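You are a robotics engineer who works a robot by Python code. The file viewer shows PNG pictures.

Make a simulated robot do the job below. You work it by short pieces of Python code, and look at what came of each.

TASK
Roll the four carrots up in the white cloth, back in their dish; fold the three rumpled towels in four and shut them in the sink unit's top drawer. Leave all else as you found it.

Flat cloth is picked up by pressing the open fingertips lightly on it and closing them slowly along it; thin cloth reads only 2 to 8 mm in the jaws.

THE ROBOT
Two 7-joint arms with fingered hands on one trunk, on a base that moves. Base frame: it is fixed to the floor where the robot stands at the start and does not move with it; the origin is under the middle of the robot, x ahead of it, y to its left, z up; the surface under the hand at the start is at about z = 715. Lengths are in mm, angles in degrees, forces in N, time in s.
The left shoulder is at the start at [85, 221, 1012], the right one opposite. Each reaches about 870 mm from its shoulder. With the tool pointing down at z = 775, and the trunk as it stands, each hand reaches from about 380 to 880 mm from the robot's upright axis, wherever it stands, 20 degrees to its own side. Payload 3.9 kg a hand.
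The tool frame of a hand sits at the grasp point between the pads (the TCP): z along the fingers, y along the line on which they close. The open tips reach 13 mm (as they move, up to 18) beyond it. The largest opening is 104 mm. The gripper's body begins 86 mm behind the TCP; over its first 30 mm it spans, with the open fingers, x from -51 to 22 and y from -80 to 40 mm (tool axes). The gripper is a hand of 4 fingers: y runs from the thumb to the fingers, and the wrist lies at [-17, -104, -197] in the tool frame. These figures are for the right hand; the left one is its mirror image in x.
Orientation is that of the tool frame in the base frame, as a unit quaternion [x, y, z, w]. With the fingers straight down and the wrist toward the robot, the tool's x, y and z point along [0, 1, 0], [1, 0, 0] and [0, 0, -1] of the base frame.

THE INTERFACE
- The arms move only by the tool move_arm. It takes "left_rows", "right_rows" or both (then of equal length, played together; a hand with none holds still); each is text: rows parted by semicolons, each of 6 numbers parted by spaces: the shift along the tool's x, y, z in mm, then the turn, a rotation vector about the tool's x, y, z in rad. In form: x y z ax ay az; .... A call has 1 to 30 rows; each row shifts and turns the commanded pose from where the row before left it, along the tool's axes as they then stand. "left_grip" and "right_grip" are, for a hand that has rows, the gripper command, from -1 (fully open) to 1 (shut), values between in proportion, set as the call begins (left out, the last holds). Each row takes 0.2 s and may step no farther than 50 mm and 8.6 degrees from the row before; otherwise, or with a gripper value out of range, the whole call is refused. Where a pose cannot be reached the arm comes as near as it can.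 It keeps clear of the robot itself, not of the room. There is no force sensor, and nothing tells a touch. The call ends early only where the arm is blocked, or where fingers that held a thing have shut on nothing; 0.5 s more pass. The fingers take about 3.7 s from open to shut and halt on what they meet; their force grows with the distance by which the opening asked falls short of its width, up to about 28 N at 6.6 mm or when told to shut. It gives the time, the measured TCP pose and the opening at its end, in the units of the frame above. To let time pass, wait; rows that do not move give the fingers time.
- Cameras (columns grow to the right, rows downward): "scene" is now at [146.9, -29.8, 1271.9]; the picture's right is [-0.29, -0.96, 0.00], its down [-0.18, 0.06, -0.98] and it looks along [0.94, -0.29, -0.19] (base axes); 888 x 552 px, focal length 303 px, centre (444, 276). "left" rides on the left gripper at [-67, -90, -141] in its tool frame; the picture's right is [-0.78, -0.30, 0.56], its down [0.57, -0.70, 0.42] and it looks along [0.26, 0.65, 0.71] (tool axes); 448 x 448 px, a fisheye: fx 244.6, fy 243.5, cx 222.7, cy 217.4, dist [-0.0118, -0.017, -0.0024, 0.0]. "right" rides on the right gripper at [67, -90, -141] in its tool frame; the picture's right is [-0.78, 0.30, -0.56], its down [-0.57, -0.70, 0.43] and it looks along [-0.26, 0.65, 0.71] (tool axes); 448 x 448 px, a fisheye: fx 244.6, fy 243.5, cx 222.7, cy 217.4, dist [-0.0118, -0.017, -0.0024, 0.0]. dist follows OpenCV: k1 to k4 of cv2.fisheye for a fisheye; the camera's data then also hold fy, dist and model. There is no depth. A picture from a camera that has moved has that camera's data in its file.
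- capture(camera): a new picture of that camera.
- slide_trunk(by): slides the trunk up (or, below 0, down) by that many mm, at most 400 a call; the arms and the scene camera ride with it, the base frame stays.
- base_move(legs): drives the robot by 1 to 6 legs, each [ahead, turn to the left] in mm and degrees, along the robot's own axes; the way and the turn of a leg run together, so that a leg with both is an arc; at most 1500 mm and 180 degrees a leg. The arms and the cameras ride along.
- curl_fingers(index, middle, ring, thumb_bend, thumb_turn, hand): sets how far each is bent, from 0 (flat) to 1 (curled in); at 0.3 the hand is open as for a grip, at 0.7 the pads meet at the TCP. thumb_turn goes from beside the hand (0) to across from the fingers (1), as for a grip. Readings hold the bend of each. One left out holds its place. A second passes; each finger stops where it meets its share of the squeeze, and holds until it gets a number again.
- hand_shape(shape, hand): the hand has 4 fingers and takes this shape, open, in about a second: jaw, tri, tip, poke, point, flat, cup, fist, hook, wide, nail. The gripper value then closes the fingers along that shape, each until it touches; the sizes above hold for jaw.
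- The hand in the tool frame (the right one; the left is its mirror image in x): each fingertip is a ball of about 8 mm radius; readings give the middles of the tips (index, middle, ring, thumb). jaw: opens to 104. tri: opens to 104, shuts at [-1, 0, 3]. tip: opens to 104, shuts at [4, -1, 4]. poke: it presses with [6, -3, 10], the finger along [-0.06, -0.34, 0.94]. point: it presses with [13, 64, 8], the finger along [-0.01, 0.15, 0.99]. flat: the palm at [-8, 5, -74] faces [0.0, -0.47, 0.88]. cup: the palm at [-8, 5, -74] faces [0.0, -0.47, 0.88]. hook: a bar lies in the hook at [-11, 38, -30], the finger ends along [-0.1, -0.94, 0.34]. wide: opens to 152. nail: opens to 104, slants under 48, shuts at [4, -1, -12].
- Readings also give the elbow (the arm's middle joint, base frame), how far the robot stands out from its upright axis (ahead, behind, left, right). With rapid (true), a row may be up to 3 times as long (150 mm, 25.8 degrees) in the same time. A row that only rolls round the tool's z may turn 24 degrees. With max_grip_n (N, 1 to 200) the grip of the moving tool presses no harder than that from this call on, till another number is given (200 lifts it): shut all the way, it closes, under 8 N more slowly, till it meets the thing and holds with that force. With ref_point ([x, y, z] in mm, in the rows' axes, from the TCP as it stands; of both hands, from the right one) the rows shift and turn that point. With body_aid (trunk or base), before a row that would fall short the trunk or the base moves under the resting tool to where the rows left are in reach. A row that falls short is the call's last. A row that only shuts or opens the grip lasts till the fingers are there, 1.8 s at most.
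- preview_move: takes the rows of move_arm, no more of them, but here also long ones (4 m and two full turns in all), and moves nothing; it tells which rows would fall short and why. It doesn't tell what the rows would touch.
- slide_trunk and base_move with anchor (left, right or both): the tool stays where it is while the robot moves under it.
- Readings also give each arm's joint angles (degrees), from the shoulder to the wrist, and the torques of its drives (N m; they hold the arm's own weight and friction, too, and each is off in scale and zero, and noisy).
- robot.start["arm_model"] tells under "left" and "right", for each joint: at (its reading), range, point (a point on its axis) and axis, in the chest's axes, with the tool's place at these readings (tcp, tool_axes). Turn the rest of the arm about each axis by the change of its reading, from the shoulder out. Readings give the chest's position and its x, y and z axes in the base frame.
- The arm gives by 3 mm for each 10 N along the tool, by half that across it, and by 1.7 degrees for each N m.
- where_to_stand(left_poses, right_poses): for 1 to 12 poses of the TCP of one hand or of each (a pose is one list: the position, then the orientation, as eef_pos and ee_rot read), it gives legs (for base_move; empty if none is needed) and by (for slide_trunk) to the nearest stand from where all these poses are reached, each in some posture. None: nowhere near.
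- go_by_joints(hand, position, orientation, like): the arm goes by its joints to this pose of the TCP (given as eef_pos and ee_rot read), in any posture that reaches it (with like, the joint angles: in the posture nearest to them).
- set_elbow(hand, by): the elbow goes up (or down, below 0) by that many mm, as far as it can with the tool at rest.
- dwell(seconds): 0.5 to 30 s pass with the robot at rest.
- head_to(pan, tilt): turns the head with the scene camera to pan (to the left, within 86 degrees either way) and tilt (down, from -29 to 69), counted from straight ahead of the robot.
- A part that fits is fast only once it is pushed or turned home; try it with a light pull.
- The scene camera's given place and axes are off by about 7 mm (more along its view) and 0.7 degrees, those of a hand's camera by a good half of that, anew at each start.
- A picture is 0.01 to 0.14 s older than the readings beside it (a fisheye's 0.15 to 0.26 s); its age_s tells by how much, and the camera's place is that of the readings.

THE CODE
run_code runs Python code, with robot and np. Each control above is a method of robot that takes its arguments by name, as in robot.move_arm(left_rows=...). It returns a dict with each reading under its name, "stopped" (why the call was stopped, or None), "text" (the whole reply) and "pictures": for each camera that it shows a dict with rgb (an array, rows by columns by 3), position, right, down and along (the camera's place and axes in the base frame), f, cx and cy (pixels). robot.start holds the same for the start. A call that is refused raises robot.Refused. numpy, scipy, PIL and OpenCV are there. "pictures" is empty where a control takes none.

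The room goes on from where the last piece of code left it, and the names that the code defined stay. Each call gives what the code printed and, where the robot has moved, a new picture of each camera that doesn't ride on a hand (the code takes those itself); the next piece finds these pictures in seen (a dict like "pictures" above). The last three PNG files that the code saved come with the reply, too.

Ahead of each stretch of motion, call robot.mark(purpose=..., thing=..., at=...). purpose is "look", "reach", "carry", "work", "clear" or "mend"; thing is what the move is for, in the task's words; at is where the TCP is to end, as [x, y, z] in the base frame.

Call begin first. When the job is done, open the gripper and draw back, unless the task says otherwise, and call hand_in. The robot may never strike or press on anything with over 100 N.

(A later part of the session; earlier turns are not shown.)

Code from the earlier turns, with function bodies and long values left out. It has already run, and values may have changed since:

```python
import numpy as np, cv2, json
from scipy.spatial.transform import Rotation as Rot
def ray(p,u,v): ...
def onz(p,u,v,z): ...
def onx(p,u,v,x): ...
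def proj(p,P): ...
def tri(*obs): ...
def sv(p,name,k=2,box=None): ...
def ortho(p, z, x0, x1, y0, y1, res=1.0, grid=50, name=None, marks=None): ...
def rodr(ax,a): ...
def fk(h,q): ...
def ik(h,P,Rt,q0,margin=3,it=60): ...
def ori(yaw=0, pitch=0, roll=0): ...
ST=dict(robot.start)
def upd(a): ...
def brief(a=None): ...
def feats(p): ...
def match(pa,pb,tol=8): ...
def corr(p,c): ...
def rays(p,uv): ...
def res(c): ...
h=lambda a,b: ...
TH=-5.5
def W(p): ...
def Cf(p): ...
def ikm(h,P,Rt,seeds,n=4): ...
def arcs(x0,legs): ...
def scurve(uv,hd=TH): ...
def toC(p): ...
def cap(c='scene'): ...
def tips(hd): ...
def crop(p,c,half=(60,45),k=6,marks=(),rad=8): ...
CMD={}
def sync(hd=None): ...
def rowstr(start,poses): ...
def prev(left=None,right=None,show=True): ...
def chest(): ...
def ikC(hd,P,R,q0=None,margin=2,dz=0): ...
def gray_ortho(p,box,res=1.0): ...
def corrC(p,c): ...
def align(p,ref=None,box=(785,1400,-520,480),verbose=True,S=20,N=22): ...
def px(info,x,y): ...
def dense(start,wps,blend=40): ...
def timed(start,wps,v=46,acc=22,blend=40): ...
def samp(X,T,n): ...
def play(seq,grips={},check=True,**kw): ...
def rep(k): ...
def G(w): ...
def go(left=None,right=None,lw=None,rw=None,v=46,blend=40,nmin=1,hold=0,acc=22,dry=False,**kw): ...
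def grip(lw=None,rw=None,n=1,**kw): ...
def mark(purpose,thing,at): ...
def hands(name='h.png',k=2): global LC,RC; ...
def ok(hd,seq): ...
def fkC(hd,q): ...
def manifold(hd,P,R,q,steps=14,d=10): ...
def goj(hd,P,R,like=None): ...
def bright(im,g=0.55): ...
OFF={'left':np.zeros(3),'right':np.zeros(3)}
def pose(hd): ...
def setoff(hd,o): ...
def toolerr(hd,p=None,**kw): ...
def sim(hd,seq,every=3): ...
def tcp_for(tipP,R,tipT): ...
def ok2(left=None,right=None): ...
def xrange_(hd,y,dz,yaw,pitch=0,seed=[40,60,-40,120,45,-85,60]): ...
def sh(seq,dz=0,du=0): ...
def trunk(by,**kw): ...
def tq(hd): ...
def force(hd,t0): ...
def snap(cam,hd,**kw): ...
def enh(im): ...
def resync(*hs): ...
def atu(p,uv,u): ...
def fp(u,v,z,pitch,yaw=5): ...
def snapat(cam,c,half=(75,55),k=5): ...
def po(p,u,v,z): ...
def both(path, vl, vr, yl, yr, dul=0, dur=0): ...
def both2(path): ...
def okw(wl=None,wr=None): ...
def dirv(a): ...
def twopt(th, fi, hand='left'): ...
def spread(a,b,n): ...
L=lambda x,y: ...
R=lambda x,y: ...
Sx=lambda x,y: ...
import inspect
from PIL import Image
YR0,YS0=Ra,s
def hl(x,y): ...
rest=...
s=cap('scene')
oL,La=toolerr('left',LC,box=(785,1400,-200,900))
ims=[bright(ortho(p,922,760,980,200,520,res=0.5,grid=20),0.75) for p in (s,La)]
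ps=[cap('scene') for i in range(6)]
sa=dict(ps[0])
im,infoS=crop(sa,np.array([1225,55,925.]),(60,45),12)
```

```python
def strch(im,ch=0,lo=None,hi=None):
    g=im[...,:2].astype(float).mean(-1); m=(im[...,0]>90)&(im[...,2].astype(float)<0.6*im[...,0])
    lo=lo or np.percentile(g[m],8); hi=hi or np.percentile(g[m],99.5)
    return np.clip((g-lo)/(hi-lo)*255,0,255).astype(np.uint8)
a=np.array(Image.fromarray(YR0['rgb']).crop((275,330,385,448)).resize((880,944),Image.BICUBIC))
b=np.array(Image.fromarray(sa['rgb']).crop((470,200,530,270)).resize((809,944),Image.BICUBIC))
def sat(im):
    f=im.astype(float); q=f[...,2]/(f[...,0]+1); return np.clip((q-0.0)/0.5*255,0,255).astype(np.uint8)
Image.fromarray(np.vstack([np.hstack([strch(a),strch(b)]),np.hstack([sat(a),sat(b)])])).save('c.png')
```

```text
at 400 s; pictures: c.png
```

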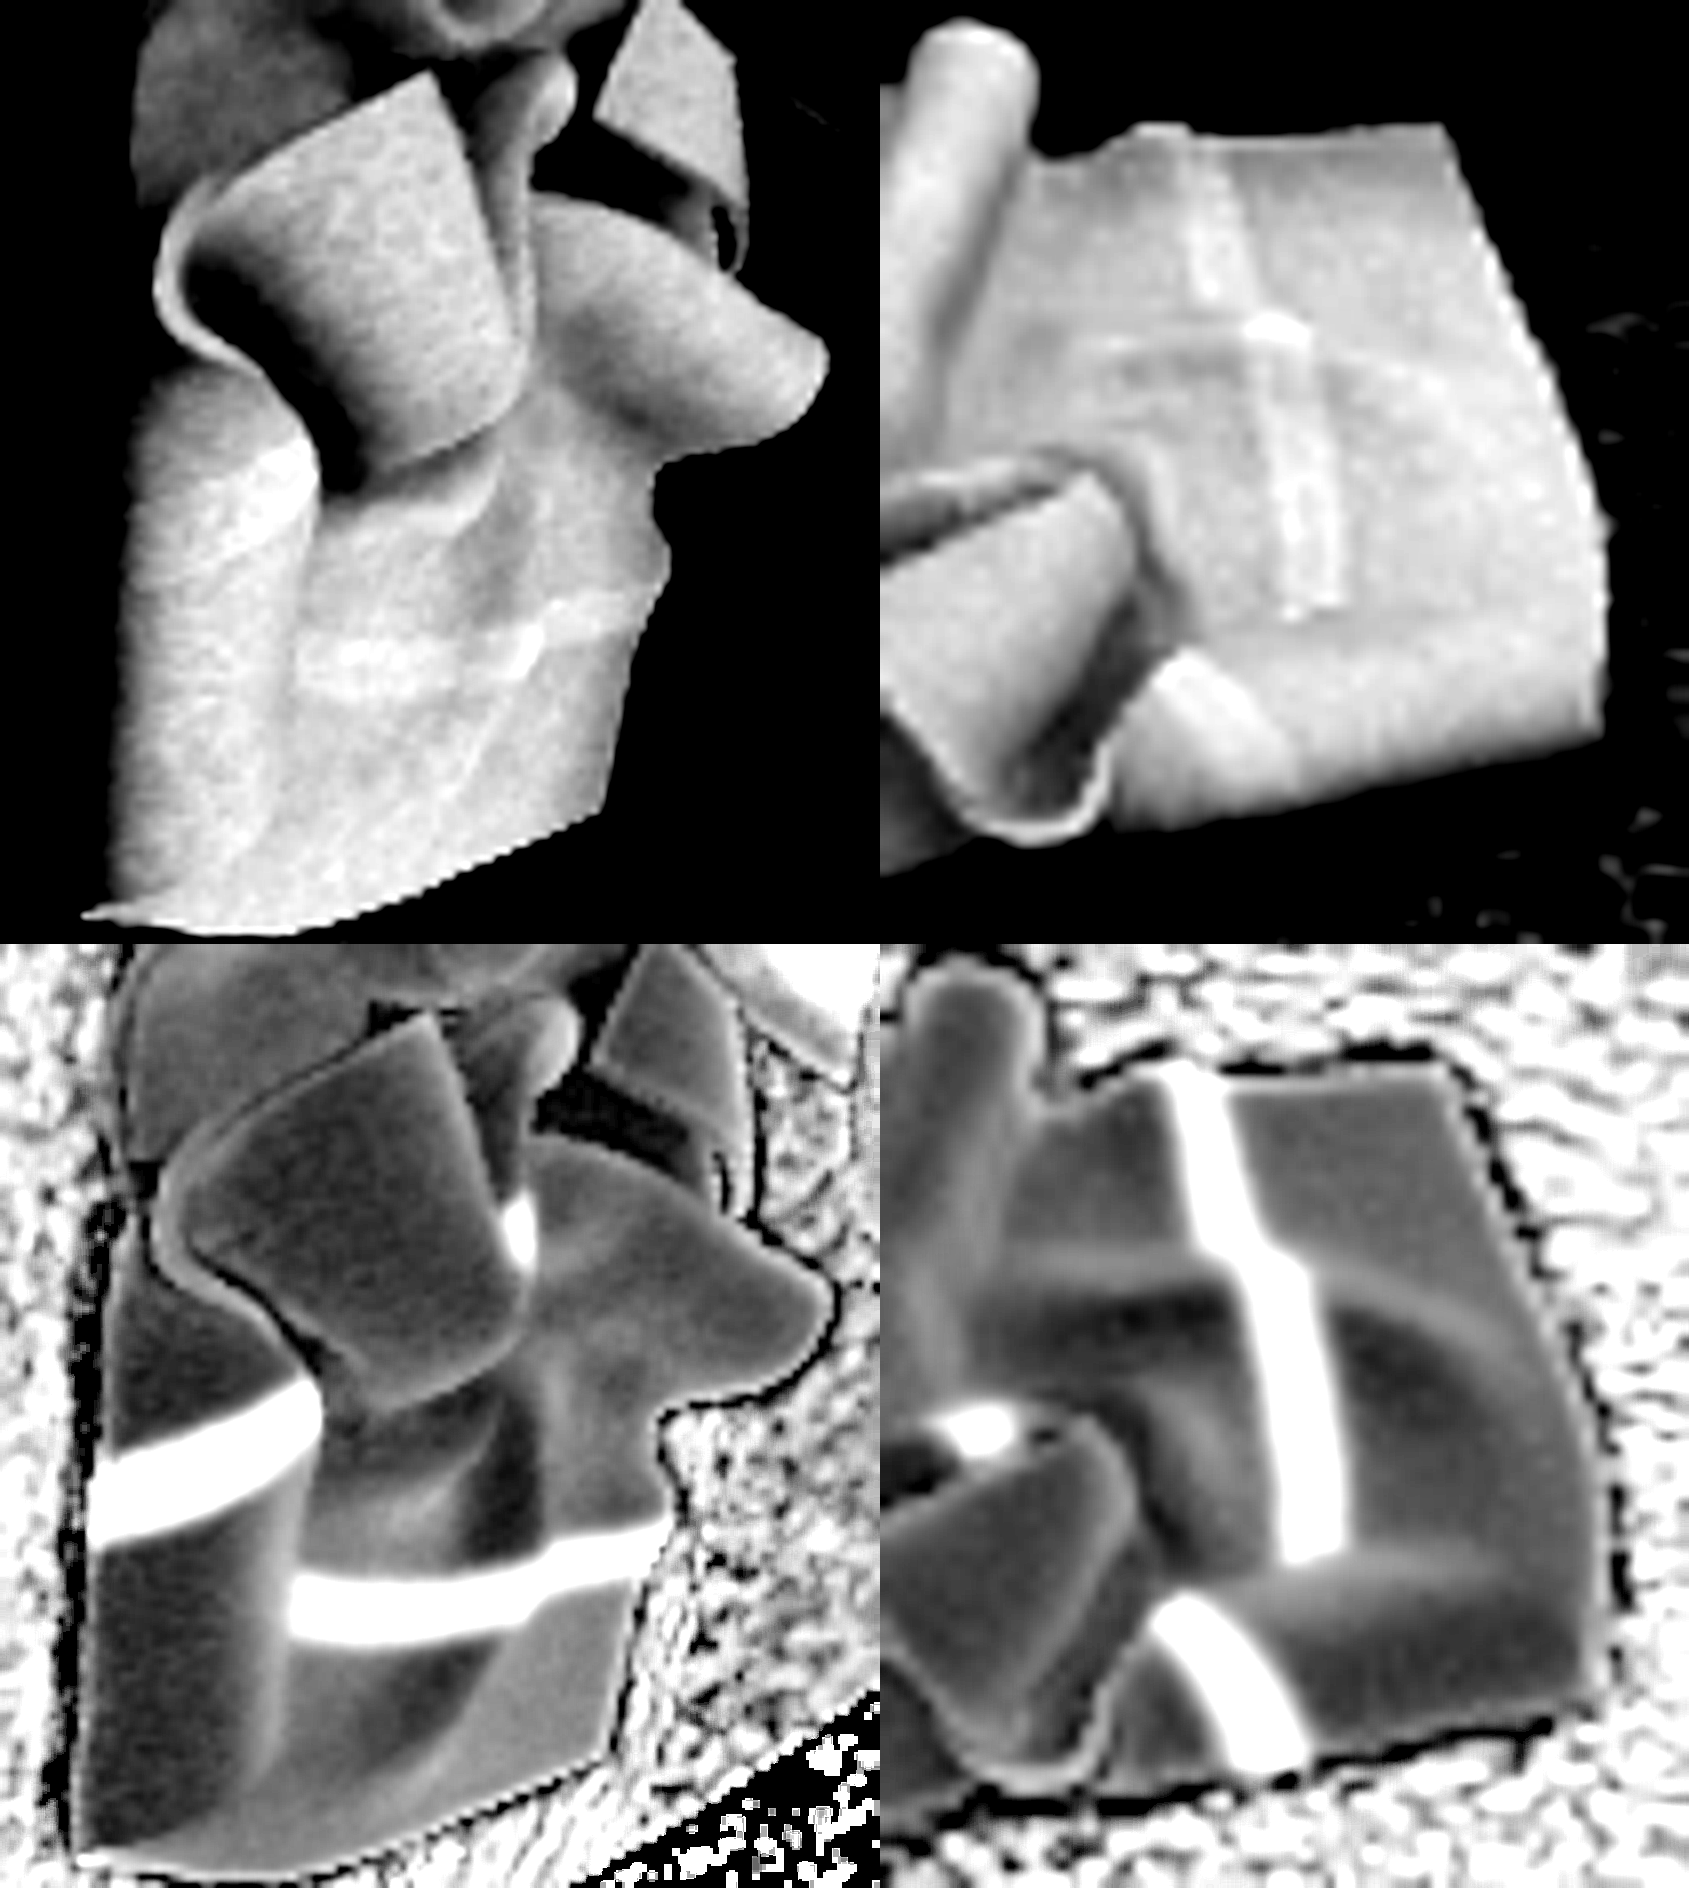

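```python
def rr(x,y): return (275+x/8-.5,330+y/8-.5)
def r6(x,y): return (260+x/6-.5,260+y/6-.5)
S=lambda x,y:(sa,*px(infoS,x,y))
print('tip',tri(S(597,685),(YR0,*rr(430,72))))
print('far right',tri(S(1152,243),(YR0,*rr(605,808))), onz(sa,*px(infoS,1152,243),911))
print('near right',tri(S(1292,790),(YR0,*rr(85,915))), onz(sa,*px(infoS,1292,790),911))
print('near left',tri(S(183,970),(YR0,*r6(355,165))), onz(sa,*px(infoS,183,970),911))
print('far left',tri(S(515,460),(YR0,*rr(595,115))))
print('stripe ridge',tri(S(920,715),(YR0,*rr(312,460))))
print('stripe near',tri(S(990,860),(YR0,*rr(120,550))),onz(sa,*px(infoS,990,860),915))
print('loop',tri(S(780,885),(YR0,*rr(160,260))))
print('flap far',tri(S(845,555),(YR0,*rr(520,370))))
print('far ridge',tri(S(735,145),(YR0,*rr(828,360))))
print('stripe far',tri(S(930,243),(YR0,*rr(660,590))))
for q in [(235,328),(148,580),(540,930),(570,922),(720,885),(1295,620)]: print(q,onz(sa,*px(infoS,*q),912).round())
Image.fromarray(bright(ortho(sa,912,1060,1420,-120,240,res=0.35,grid=20),0.9)).save('o.png')
```

```text
tip (array([1155.8,   89.5,  949.5]), [0.1, 0.1])
far right (array([1356.4,  -61.8,  913.4]), [1.0, 1.0]) [1360.19947064  -63.65762263  911.        ]
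near right (array([1156.9,  -65. ,  915.9]), [0.4, 0.4]) [1161.90363786  -67.13518258  911.        ]
near left (array([1119.1,  169.3,  928.6]), [21.1, 21.1]) [1108.90756756  178.11893241  911.        ]
far left (array([1249.8,  104.3,  932.4]), [0.3, 0.3])
stripe ridge (array([1152.2,   21.1,  941.9]), [1.9, 1.9])
stripe near (array([1129.9,    4.7,  923. ]), [0.6, 0.6]) [1136.86551537    3.24123101  915.        ]
loop (array([1116.6,   51.3,  929.6]), [0.6, 0.6])
flap far (array([1178.9,   37.7,  962.9]), [2.8, 2.8])
far ridge (array([1327.7,   51.6,  963.1]), [2.4, 2.4])
stripe far (array([1346.4,   -1.9,  920. ]), [2.5, 2.5])
(235, 328) [1326.  172.  912.]
(148, 580) [1232.  190.  912.]
(540, 930) [1119.  102.  912.]
(570, 922) [1122.   95.  912.]
(720, 885) [1132.   62.  912.]
(1295, 620) [1216.  -77.  912.]
at 400 s; pictures: o.png
```

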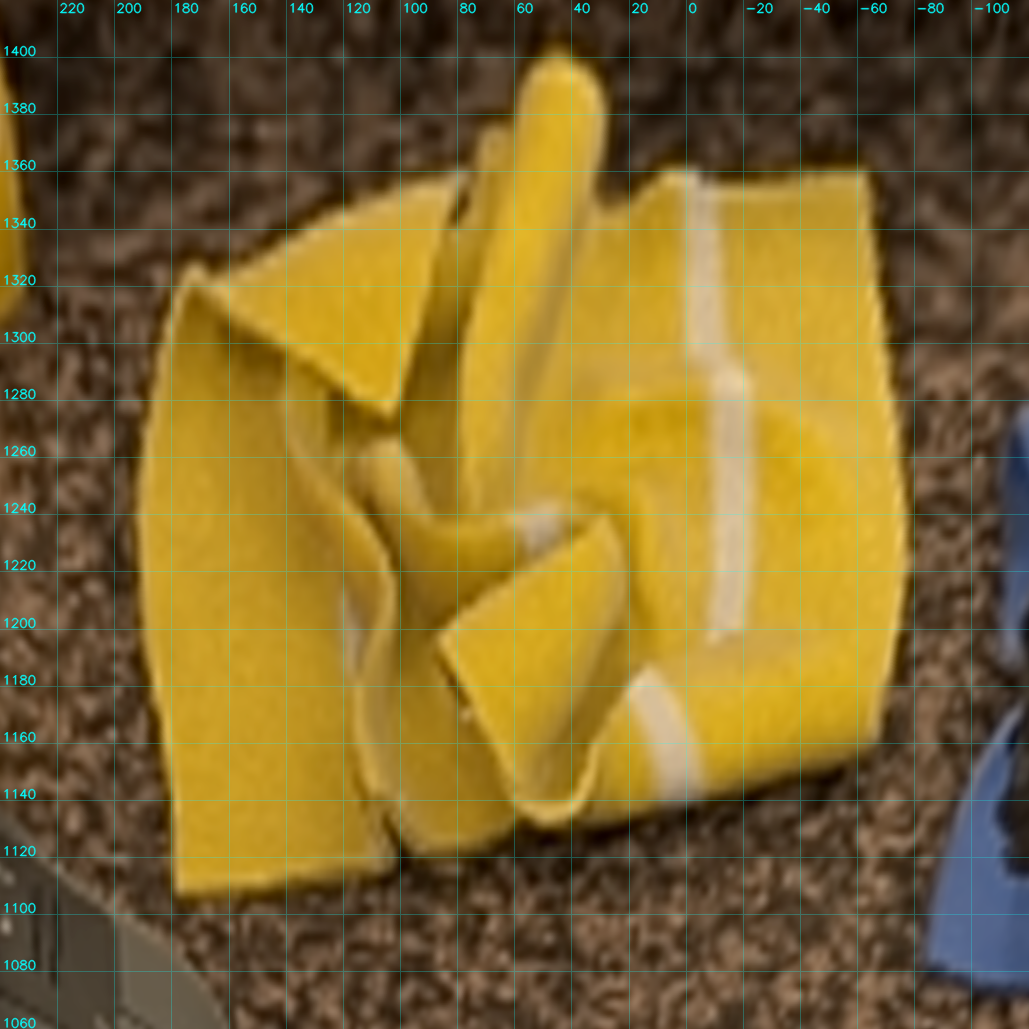

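```python
def avg(cam,n=6):
    ps=[cap(cam) for i in range(n)]; q=dict(ps[0]); q['rgb']=np.mean([p['rgb'].astype(float) for p in ps],0).round().astype(np.uint8); return q
oL,La=toolerr('left',avg('left'),box=(785,1400,-200,900)); oR,Ra=toolerr('right',avg('right'))
a,infoL=crop(La,np.array([1200,165,915.]),(45,45),10); b,infoR=crop(Ra,np.array([1200,165,915.]),(45,45),10)
Image.fromarray(bright(np.hstack([a,b]),0.8)).save('c.png')
ims=[bright(ortho(p,912,1060,1420,60,260,res=0.4,grid=20),0.8) for p in (sa,La,Ra)]
Image.fromarray(np.hstack(ims)).save('o.png')
```

```text
n 113 med 0.11 c [ 0.04  0.82 -0.11 -5.32  4.44 -0.88]
left camera says TCP shift [-7.7  4.4 -1.9] OFF [-8.5  3.8 -2.7]
n 230 med 0.16 c [ 0.03 -1.17 -0.03  6.13  2.03 -0.97]
right camera says TCP shift [9.  2.1 1.1] OFF [7.5 4.8 0.1]
at 400 s; pictures: c.png, o.png
```

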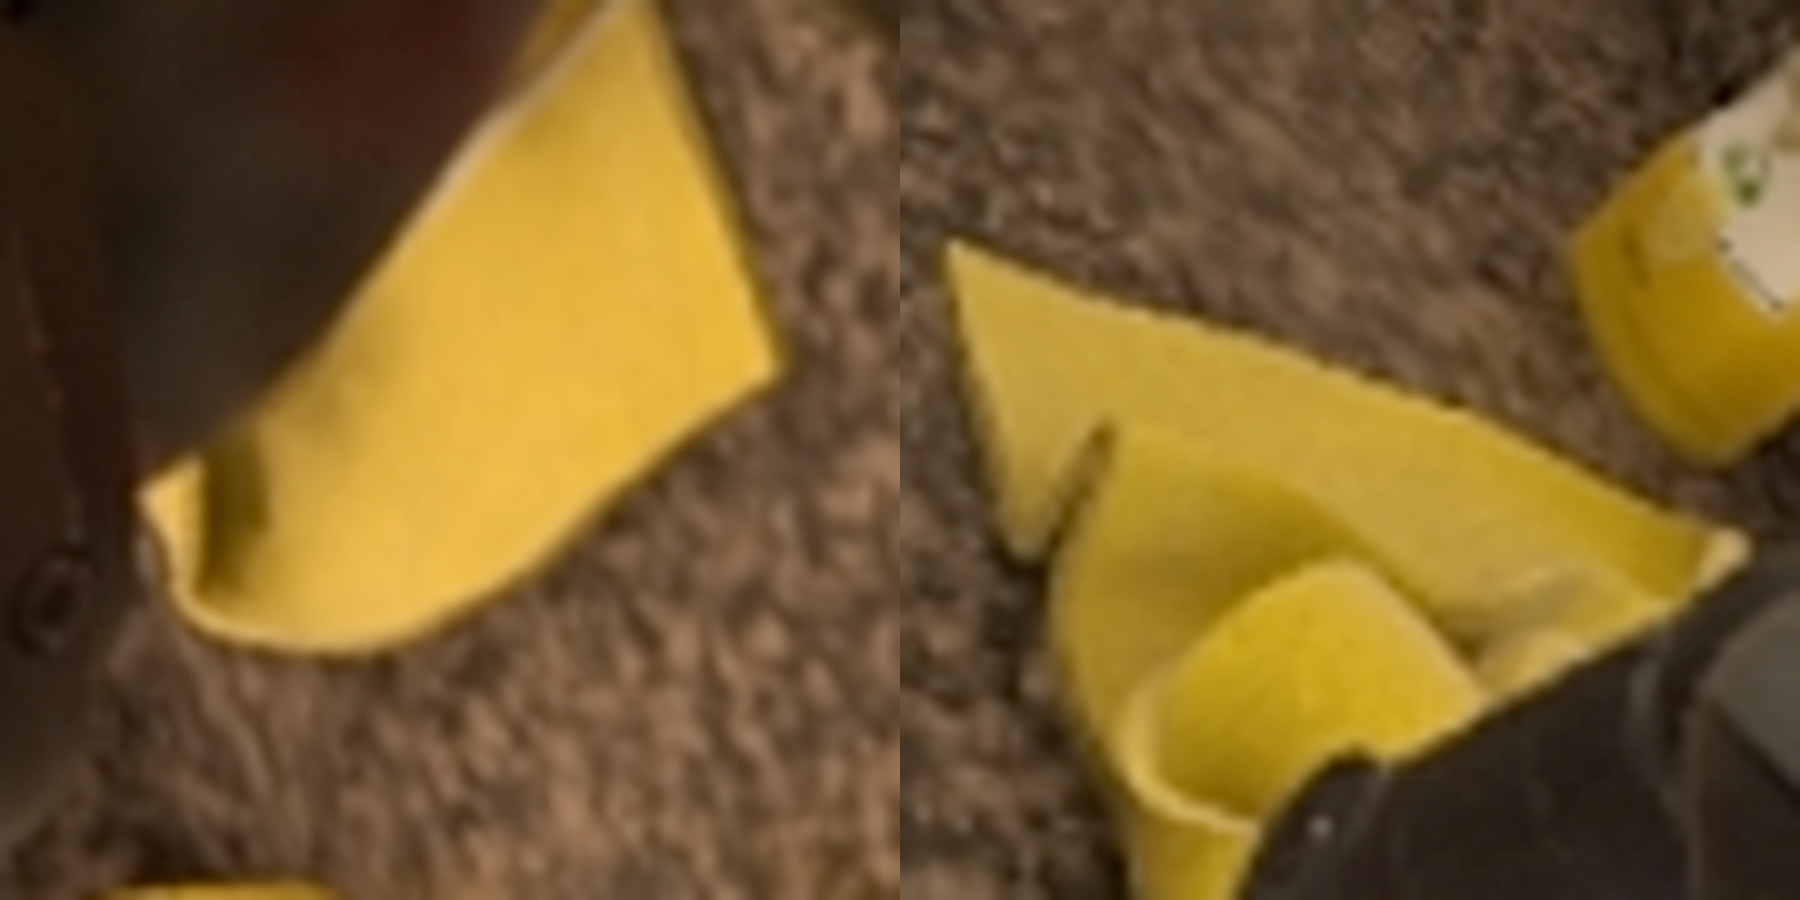

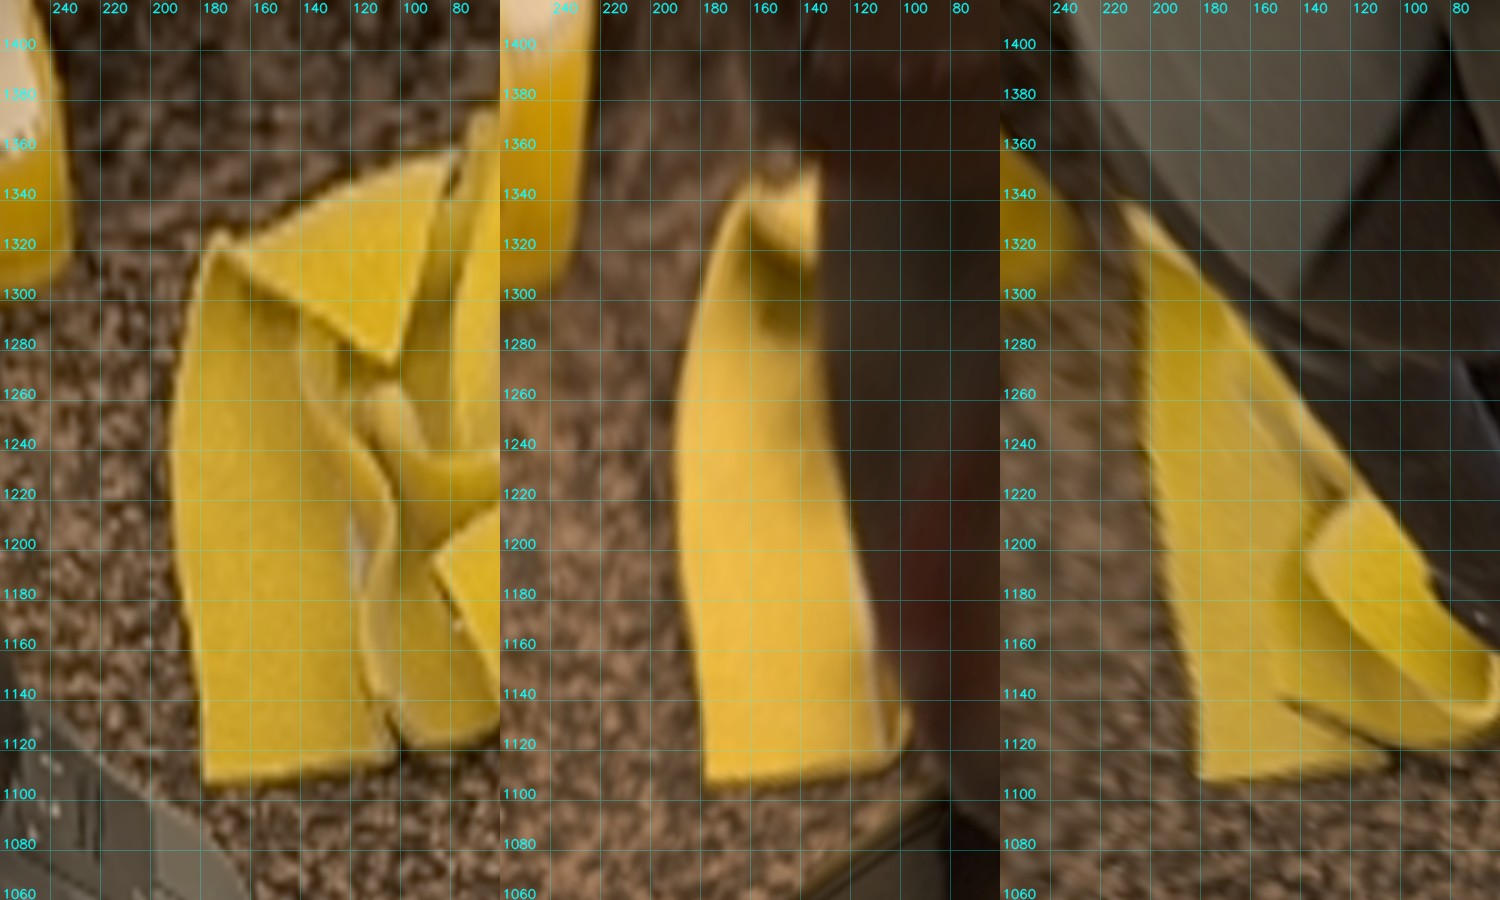

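```python
print(tri((sa,*px(infoS,235,330)),(Ra,*px(infoR,1735-900,545)),(La,*px(infoL,188,600))))
print(tri((sa,*px(infoS,183,970)),(Ra,*px(infoR,950-900,240)),(La,*px(infoL,778,372))))
for dz in [0]:
    print(okw([([1100,200,1000],ori(-30,0)),([1244,173,960],ori(-5,0)),([1244,173,920],ori(-5,0))],[([1100,-80,1000],ori(30,0)),([1217,-57,960],ori(0,0)),([1217,-57,920],ori(0,0))]))
def toW(P,R,hd): return list(W(np.array(P,float)-OFF[hd]))+list((Rot.from_euler('z',TH,degrees=True)*Rot.from_matrix(R)).as_quat())
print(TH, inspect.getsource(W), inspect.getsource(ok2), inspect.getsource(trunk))
print({k:v for k,v in ST.items() if k not in('pictures','text')})
```

```text
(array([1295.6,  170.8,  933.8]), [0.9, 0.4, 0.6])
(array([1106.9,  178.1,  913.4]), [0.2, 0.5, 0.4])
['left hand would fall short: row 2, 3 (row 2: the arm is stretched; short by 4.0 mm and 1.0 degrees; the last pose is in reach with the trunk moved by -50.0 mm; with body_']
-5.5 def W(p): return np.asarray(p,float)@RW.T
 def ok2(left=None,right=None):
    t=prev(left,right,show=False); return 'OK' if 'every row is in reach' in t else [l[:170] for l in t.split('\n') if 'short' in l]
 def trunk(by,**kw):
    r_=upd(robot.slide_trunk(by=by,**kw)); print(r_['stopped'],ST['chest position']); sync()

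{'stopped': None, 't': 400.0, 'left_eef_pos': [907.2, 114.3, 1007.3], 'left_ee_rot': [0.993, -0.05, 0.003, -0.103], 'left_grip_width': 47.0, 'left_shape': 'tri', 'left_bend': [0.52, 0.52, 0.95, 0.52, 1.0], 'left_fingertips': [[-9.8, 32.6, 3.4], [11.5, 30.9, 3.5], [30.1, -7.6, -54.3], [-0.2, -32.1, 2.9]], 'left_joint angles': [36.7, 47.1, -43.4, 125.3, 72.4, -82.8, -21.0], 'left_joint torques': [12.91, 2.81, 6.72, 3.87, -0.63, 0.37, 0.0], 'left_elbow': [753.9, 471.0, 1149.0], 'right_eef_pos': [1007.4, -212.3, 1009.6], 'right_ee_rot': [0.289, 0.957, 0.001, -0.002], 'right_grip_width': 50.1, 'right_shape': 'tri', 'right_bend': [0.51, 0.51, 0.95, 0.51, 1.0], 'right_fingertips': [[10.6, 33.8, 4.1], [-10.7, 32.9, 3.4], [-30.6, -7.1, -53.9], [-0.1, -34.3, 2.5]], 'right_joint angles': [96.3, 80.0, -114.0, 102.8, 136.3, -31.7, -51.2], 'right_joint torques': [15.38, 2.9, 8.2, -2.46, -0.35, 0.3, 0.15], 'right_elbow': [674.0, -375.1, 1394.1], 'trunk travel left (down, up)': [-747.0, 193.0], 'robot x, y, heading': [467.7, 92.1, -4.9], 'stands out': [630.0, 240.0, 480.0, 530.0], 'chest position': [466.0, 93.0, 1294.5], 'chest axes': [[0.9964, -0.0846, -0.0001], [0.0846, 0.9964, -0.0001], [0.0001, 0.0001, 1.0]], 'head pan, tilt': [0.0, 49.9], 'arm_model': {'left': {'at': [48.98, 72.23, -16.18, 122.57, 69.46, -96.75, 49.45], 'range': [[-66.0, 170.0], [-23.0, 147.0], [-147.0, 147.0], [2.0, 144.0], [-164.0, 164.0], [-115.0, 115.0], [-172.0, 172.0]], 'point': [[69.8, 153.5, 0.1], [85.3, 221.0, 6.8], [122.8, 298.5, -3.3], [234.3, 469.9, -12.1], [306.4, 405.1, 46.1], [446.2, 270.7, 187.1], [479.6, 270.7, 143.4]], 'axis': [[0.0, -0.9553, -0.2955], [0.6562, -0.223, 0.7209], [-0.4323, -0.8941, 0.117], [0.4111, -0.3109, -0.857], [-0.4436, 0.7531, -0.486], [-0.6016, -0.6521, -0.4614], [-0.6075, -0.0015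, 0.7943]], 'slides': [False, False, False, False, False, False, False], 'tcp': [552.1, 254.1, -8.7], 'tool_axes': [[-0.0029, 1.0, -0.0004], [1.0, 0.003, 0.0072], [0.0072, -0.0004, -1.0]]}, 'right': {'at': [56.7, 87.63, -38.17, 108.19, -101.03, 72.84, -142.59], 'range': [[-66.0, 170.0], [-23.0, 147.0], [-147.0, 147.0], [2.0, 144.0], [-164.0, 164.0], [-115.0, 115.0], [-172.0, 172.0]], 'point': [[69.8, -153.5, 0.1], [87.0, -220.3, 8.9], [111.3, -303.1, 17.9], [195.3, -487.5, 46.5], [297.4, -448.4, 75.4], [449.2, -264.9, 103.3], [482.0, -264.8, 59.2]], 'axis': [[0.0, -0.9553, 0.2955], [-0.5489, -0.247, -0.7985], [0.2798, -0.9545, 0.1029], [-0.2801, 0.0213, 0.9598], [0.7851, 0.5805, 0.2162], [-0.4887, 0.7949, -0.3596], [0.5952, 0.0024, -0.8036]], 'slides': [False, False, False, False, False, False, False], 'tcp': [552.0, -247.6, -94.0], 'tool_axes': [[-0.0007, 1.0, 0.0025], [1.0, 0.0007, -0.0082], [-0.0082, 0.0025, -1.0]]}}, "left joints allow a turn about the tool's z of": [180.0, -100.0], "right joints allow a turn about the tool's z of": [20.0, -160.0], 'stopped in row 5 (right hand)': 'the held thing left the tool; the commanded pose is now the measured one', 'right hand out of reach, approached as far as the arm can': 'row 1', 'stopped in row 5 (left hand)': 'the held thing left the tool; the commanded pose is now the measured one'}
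at 400 s; pictures: scene
```

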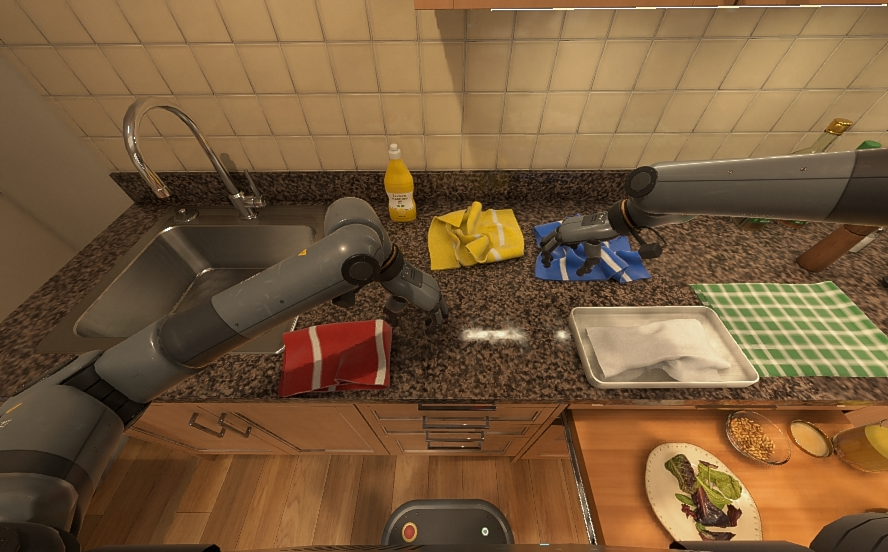

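```python
def shifted(w,du=0,dz=0): return [([p[0][0]-du,p[0][1],p[0][2]-dz],)+tuple(p[1:]) for p in w]
WL=[([1100,200,1010],ori(-30,0)),([1244,173,960],ori(-3,0)),([1244,173,920],ori(-3,0)),([1200,200,1030],ori(0,0)),([1080,300,1110],ori(0,-10)),([975,335,1090],ori(0,-35)),([1040,335,1030],ori(0,-40)),([1140,335,956],ori(0,-30)),([1180,335,965],ori(0,-25))]
WR=[([1100,-80,1010],ori(30,0)),([1217,-57,960],ori(0,0)),([1217,-57,920],ori(0,0)),([1200,-80,1030],ori(0,0)),([1080,-70,1110],ori(0,-10)),([975,-45,1090],ori(0,-35)),([1040,-45,1030],ori(0,-40)),([1140,-45,956],ori(0,-30)),([1180,-45,965],ori(0,-25))]
for du,dz in [(0,-70),(50,0),(70,0)]:
    print(du,dz,okw(shifted(WL,du,dz),shifted(WR,du,dz)))
for du,dz in [(0,-70),(50,0)]:
  for hd,w in(('left',WL),('right',WR)):
    X,T=timed(CMD[hd],shifted(w,du,dz),v=46,blend=5,acc=22); sim(hd,samp(X,T,40),5)
```

```text
0 -70 OK
50 0 OK
70 0 OK
left [ 890.  205. 1007.] [ 37  47 -43 125  72 -83 -20] 0.1 elb [ 707.  540. 1149.]
left [ 980.  203. 1038.] [ 41  43 -40 115  63 -78  -3] 0.0 elb [ 728.  521. 1152.]
left [1081.  200. 1073.] [ 49  36 -39 100  49 -75  19] 0.0 elb [ 761.  483. 1163.]
left [1223.  177. 1037.] [ 67  15 -47  51  36 -63  37] 0.4 elb [ 815.  355. 1208.]
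left [1206.  197. 1086.] [ 66  19 -43  63  32 -74  44] 0.0 elb [ 814.  381. 1208.]
left [1097.  286. 1169.] [  57   35  -30   95   42 -101   43] 0.0 elb [ 786.  470. 1198.]
left [ 978.  334. 1161.] [  57   54  -34  105   79 -113   53] 0.0 elb [ 755.  545. 1245.]
left [1100.  335. 1056.] [ 66  37 -48  67  67 -96  34] 0.1 elb [ 802.  465. 1237.]
left [1180.  335. 1035.] [ 75  25 -52  36  64 -80  22] 0.3 elb [ 827.  390. 1260.]
right [1032. -109. 1012.] [  97   80 -115  103  136  -31  -50] 0.2 elb [ 707. -308. 1396.]
right [1078.  -89. 1058.] [ 117   71 -135  105  125  -17  -12] 0.2 elb [ 725. -265. 1452.]
right [1157.  -69. 1056.] [ 117   53 -145   95   86  -10   57] 0.5 elb [ 776. -194. 1456.]
right [1215.  -60. 1005.] [ 106   39 -143   77   84  -16   76] 0.4 elb [ 818. -146. 1399.]
right [1163.  -77. 1125.] [ 124   54 -140   94   98  -28   58] 0.1 elb [ 760. -190. 1483.]
right [1049.  -63. 1174.] [ 137   65 -137  108  113  -48   49] 0.0 elb [ 703. -223. 1520.]
right [1005.  -45. 1133.] [ 127   59 -130  100  129  -62   40] 0.1 elb [ 742. -202. 1496.]
right [1115.  -45. 1044.] [ 106   42 -124   69  128  -58   32] 0.1 elb [ 814. -150. 1408.]
right [1180.  -45. 1035.] [ 100   34 -121   52  126  -56   27] 0.3 elb [ 831. -122. 1366.]
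left [ 889.  205. 1005.] [ 37  47 -43 125  72 -82 -20] 0.1 elb [ 706.  540. 1148.]
left [ 958.  203. 1007.] [ 36  44 -42 118  59 -76  -2] 0.0 elb [ 708.  529. 1137.]
left [1035.  200. 1010.] [ 37  37 -42 108  41 -72  22] 0.0 elb [ 721.  498. 1123.]
left [1173.  177.  967.] [ 53  17 -47  65  25 -64  43] 0.1 elb [ 782.  385. 1146.]
left [1156.  197. 1016.] [ 52  20 -43  77  23 -75  49] 0.0 elb [ 779.  406. 1145.]
left [1047.  286. 1099.] [  42   34  -29  108   35 -101   45] 0.0 elb [ 742.  486. 1137.]
left [ 928.  334. 1091.] [  40   51  -28  118   70 -113   55] 0.0 elb [ 712.  557. 1179.]
left [1050.  335.  986.] [ 50  39 -42  81  59 -96  39] 0.0 elb [ 763.  493. 1175.]
left [1130.  335.  965.] [ 57  32 -46  62  54 -81  32] 0.2 elb [ 790.  451. 1188.]
right [1031. -109. 1010.] [  97   80 -115  103  136  -31  -50] 0.3 elb [ 707. -308. 1395.]
right [1044.  -89. 1010.] [ 118   69 -145  112  109   -5    3] 0.6 elb [ 730. -260. 1452.]
right [1107.  -69.  986.] [  91   69 -119  103   48  -24   72] 0.0 elb [ 751. -280. 1366.]
right [1165.  -60.  935.] [  83   54 -114   85   48  -31   86] 0.1 elb [ 795. -233. 1316.]
right [1113.  -77. 1055.] [ 100   70 -116  107   63  -40   74] 0.0 elb [ 744. -276. 1400.]
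right [ 999.  -63. 1104.] [ 111   81 -114  124   85  -56   65] 0.0 elb [ 695. -299. 1435.]
right [ 955.  -45. 1063.] [ 107   72 -113  115  105  -64   56] 0.0 elb [ 735. -271. 1427.]
right [1065.  -45.  974.] [  94   53 -112   86  104  -55   47] 0.0 elb [ 801. -212. 1364.]
right [1130.  -45.  965.] [  91   46 -110   73  101  -51   44] 0.1 elb [ 817. -186. 1341.]
at 400 s; pictures: scene
```

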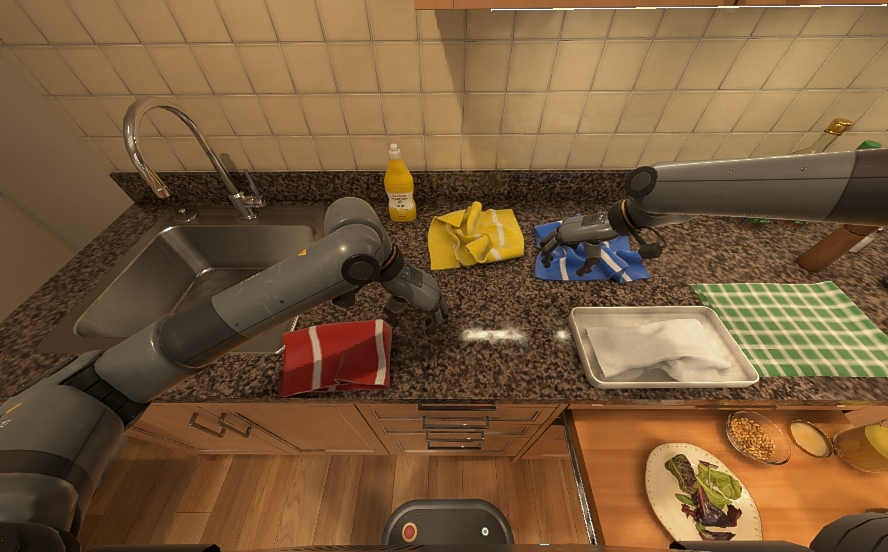

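```python
mark('reach','yellow towel',[1235,173,965])
wl=[([1050,195,1040],ori(-45,0)),([1228,172,1040],ori(-3,0))]
wr=[([1120,-85,1040],ori(30,0)),([1210,-58,1035],ori(3,0))]
print(okw(wl,wr))
r=go(left=wl,right=wr,lw=46,rw=48,blend=60)
trunk(-70)
hands('h.png',2)
```

```text
OK
left at [1226.9  171.3 1040. ] err [-1.1 -0.7  0. ] [-0.2 -0.  -0.1] w 46.1 q [69, 12, -47, 48, 33, -64, 41] t 403.2
right at [1210.9  -57.1 1034.5] err [ 0.9  0.9 -0.5] [-0.   0.2  0.2] w 47.7 q [106, 46, -134, 80, 84, -22, 66] t 403.2
None [465.8, 92.7, 1224.2]
at 405 s; pictures: scene, h.png
```

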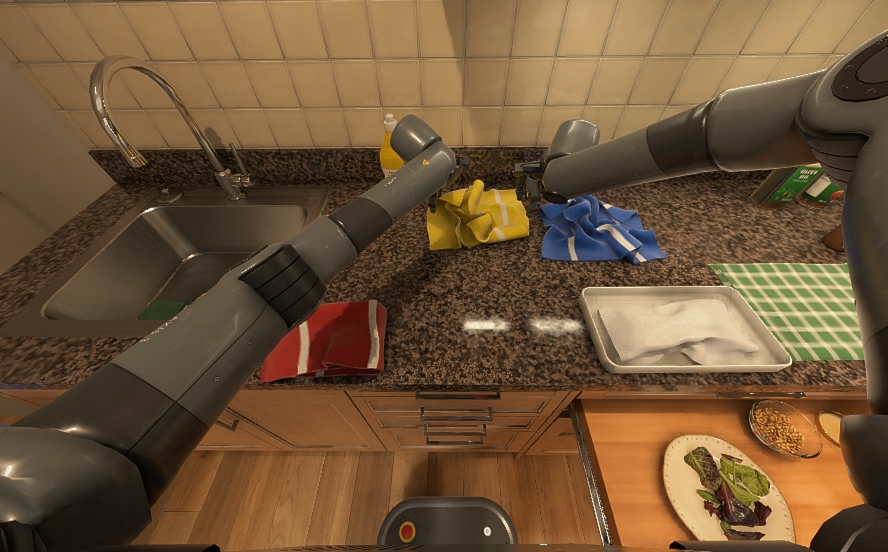

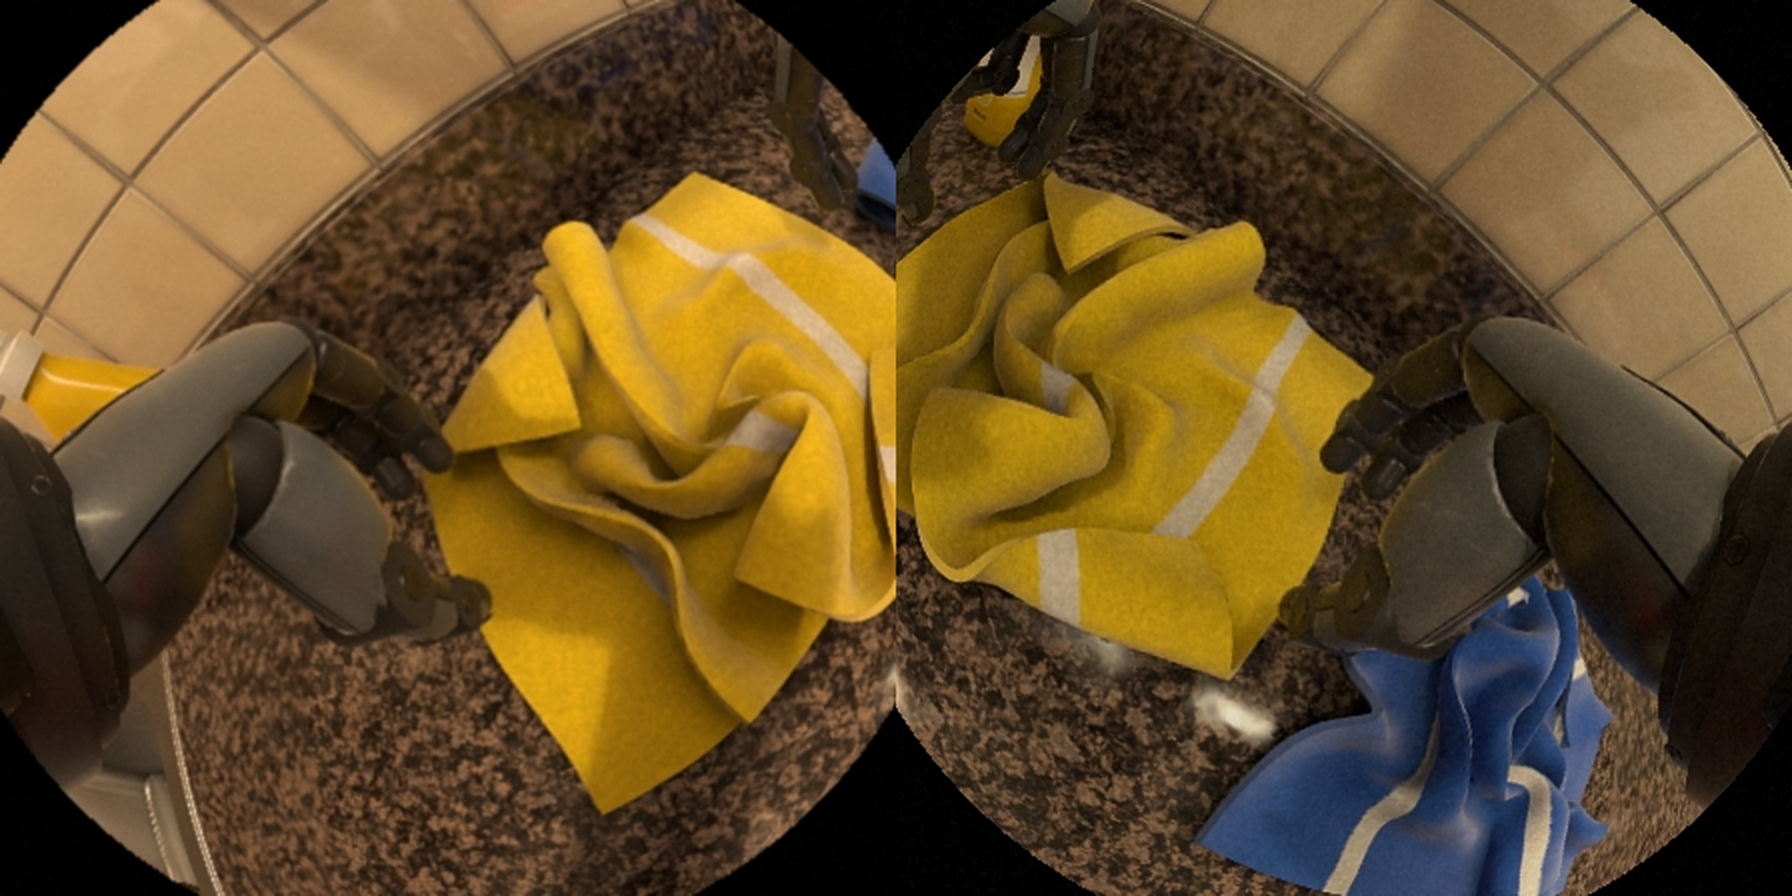

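```python
oL,La=toolerr('left',avg('left'),box=(785,1400,-200,900)); oR,Ra=toolerr('right',avg('right'))
print(pose('left')[0],pose('right')[0])
ims=[bright(ortho(p,913,1080,1400,-120,240,res=0.4,grid=20),0.8) for p in (La,Ra)]
Image.fromarray(np.hstack(ims)).save('o.png')
a,infoL=crop(La,np.array([1230,110,915.]),(150,150),3); b,infoR=crop(Ra,np.array([1215,-10,915.]),(150,150),3)
Image.fromarray(bright(np.hstack([a,b]),0.8)).save('c.png')
```

```text
n 89 med 0.12 c [-1.04  1.12 -0.05 -3.15  0.32 -7.55]
left camera says TCP shift [ -5.9  -2.3 -10.4] OFF [-8.5  3.8 -2.7]
n 102 med 0.13 c [ 0.1  -1.    0.4   3.64  2.13 -0.13]
right camera says TCP shift [6.5 3.1 1.4] OFF [7.5 4.8 0.1]
[1226.36675009  170.92614856  970.7       ] [1210.38931351  -57.29403718  965.9       ]
at 405 s; pictures: o.png, c.png
```

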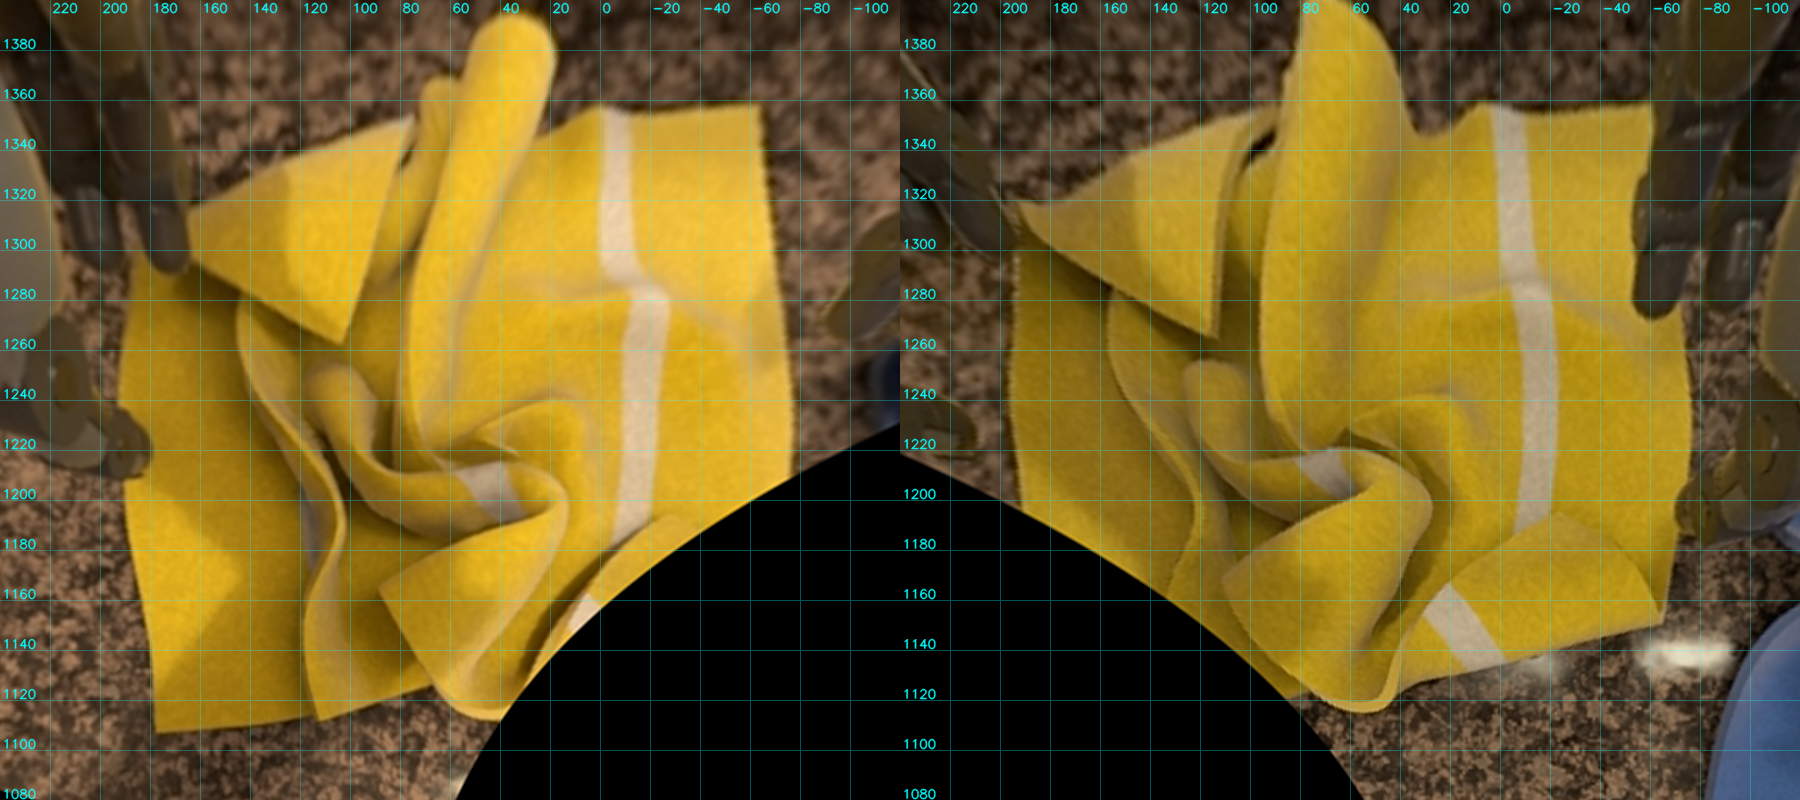

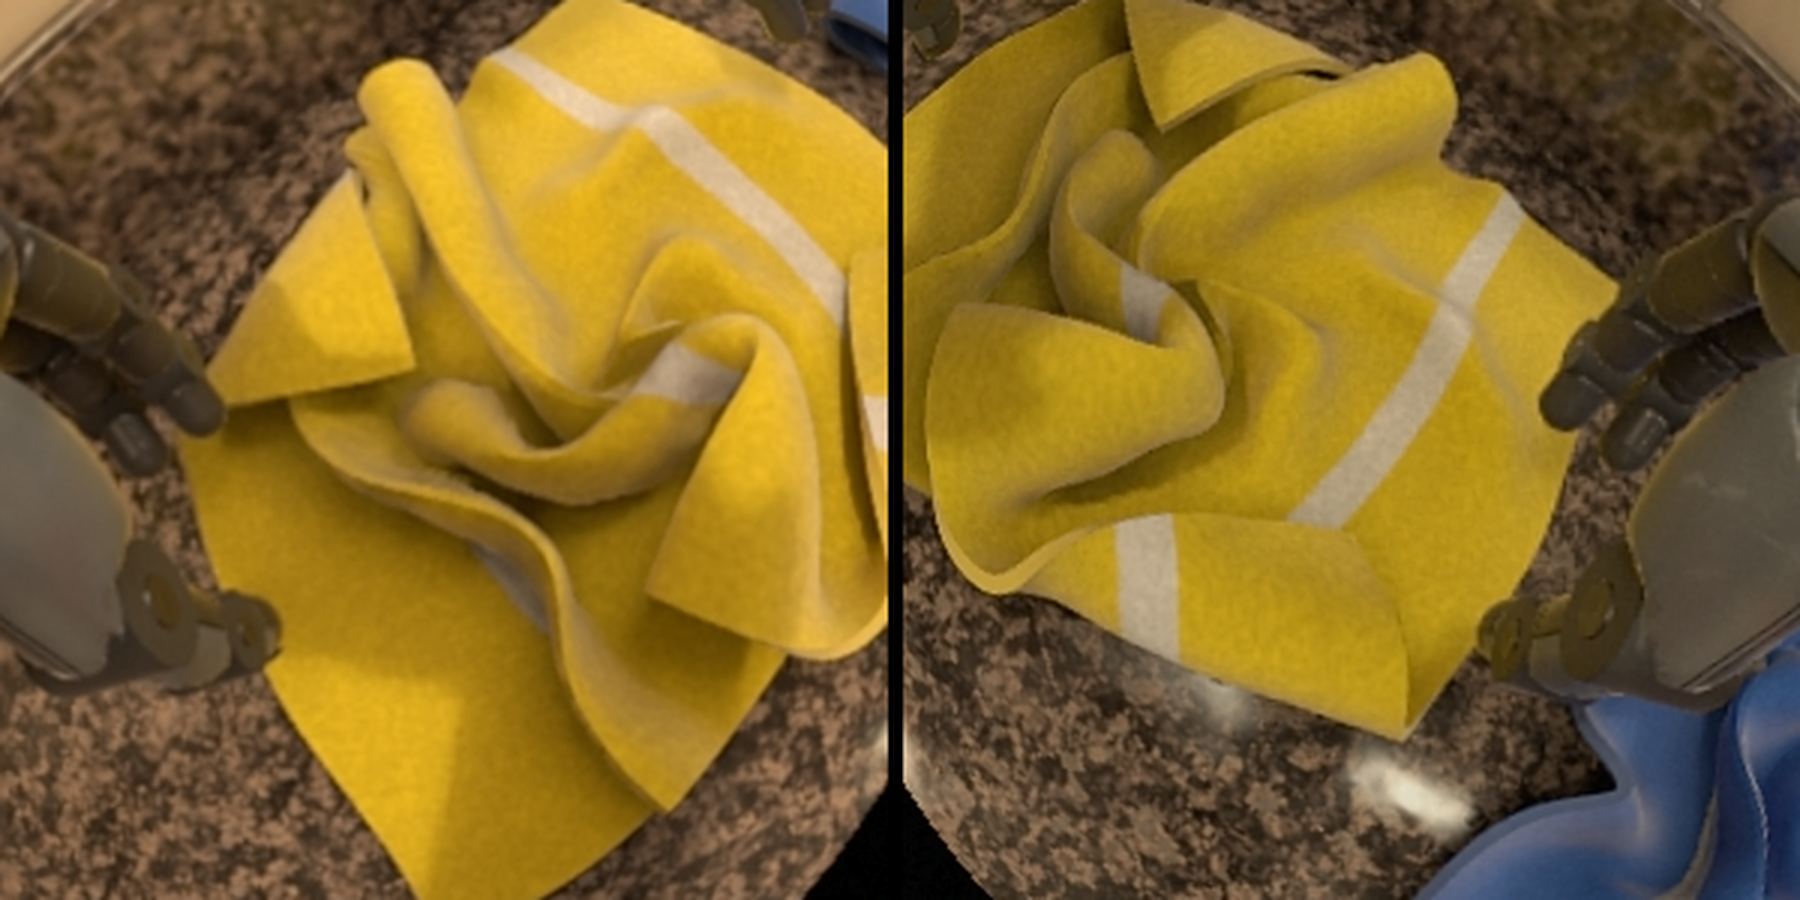

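```python
s=avg('scene')
print('nr corner',tri((La,*px(infoL,855,255)),(Ra,*px(infoR,1350-900,533))))
print('fl corner',tri((La,*px(infoL,413,370)),(Ra,*px(infoR,1163-900,128))))
print('fr corner',tri((La,695/2-.5,172/2-.5),(Ra,(1372-896)/2-.5,375/2-.5)))
tl,tr_=tips('left'),tips('right'); print(tl.round(1),tr_.round(1))
a,i1=crop(Ra,tl[[0,1,3]].mean(0),(50,45),8,marks=tl[[0,1,3]]); b,i2=crop(La,tr_[[0,1]].mean(0),(50,45),8,marks=tr_[[0,1,3]])
c,i3=crop(La,tl[[0,1,3]].mean(0),(80,72),5,marks=tl[[0,1,3]]); d,i4=crop(Ra,tr_[[0,1,3]].mean(0),(80,72),5,marks=tr_[[0,1,3]])
Image.fromarray(bright(np.vstack([np.hstack([a,b]),np.hstack([c,d])]),0.6)).save('c.png')
```

```text
nr corner (array([1191. ,  -21.3,  922.7]), [0.1, 0.1])
fl corner (array([1252.4,  104.9,  929.9]), [0.7, 0.7])
fr corner (array([1348.3,  -56.2,  921. ]), [0.1, 0.1])
[[1257.4  159.7  966.7]
 [1257.9  180.6  967.3]
 [1220.3  201.6 1024.9]
 [1196.1  173.4  967.9]] [[1240.5  -45.8  962. ]
 [1243.3  -66.4  962.1]
 [1205.   -88.2 1019.8]
 [1177.9  -58.3  963.4]]
at 405 s; pictures: c.png
```

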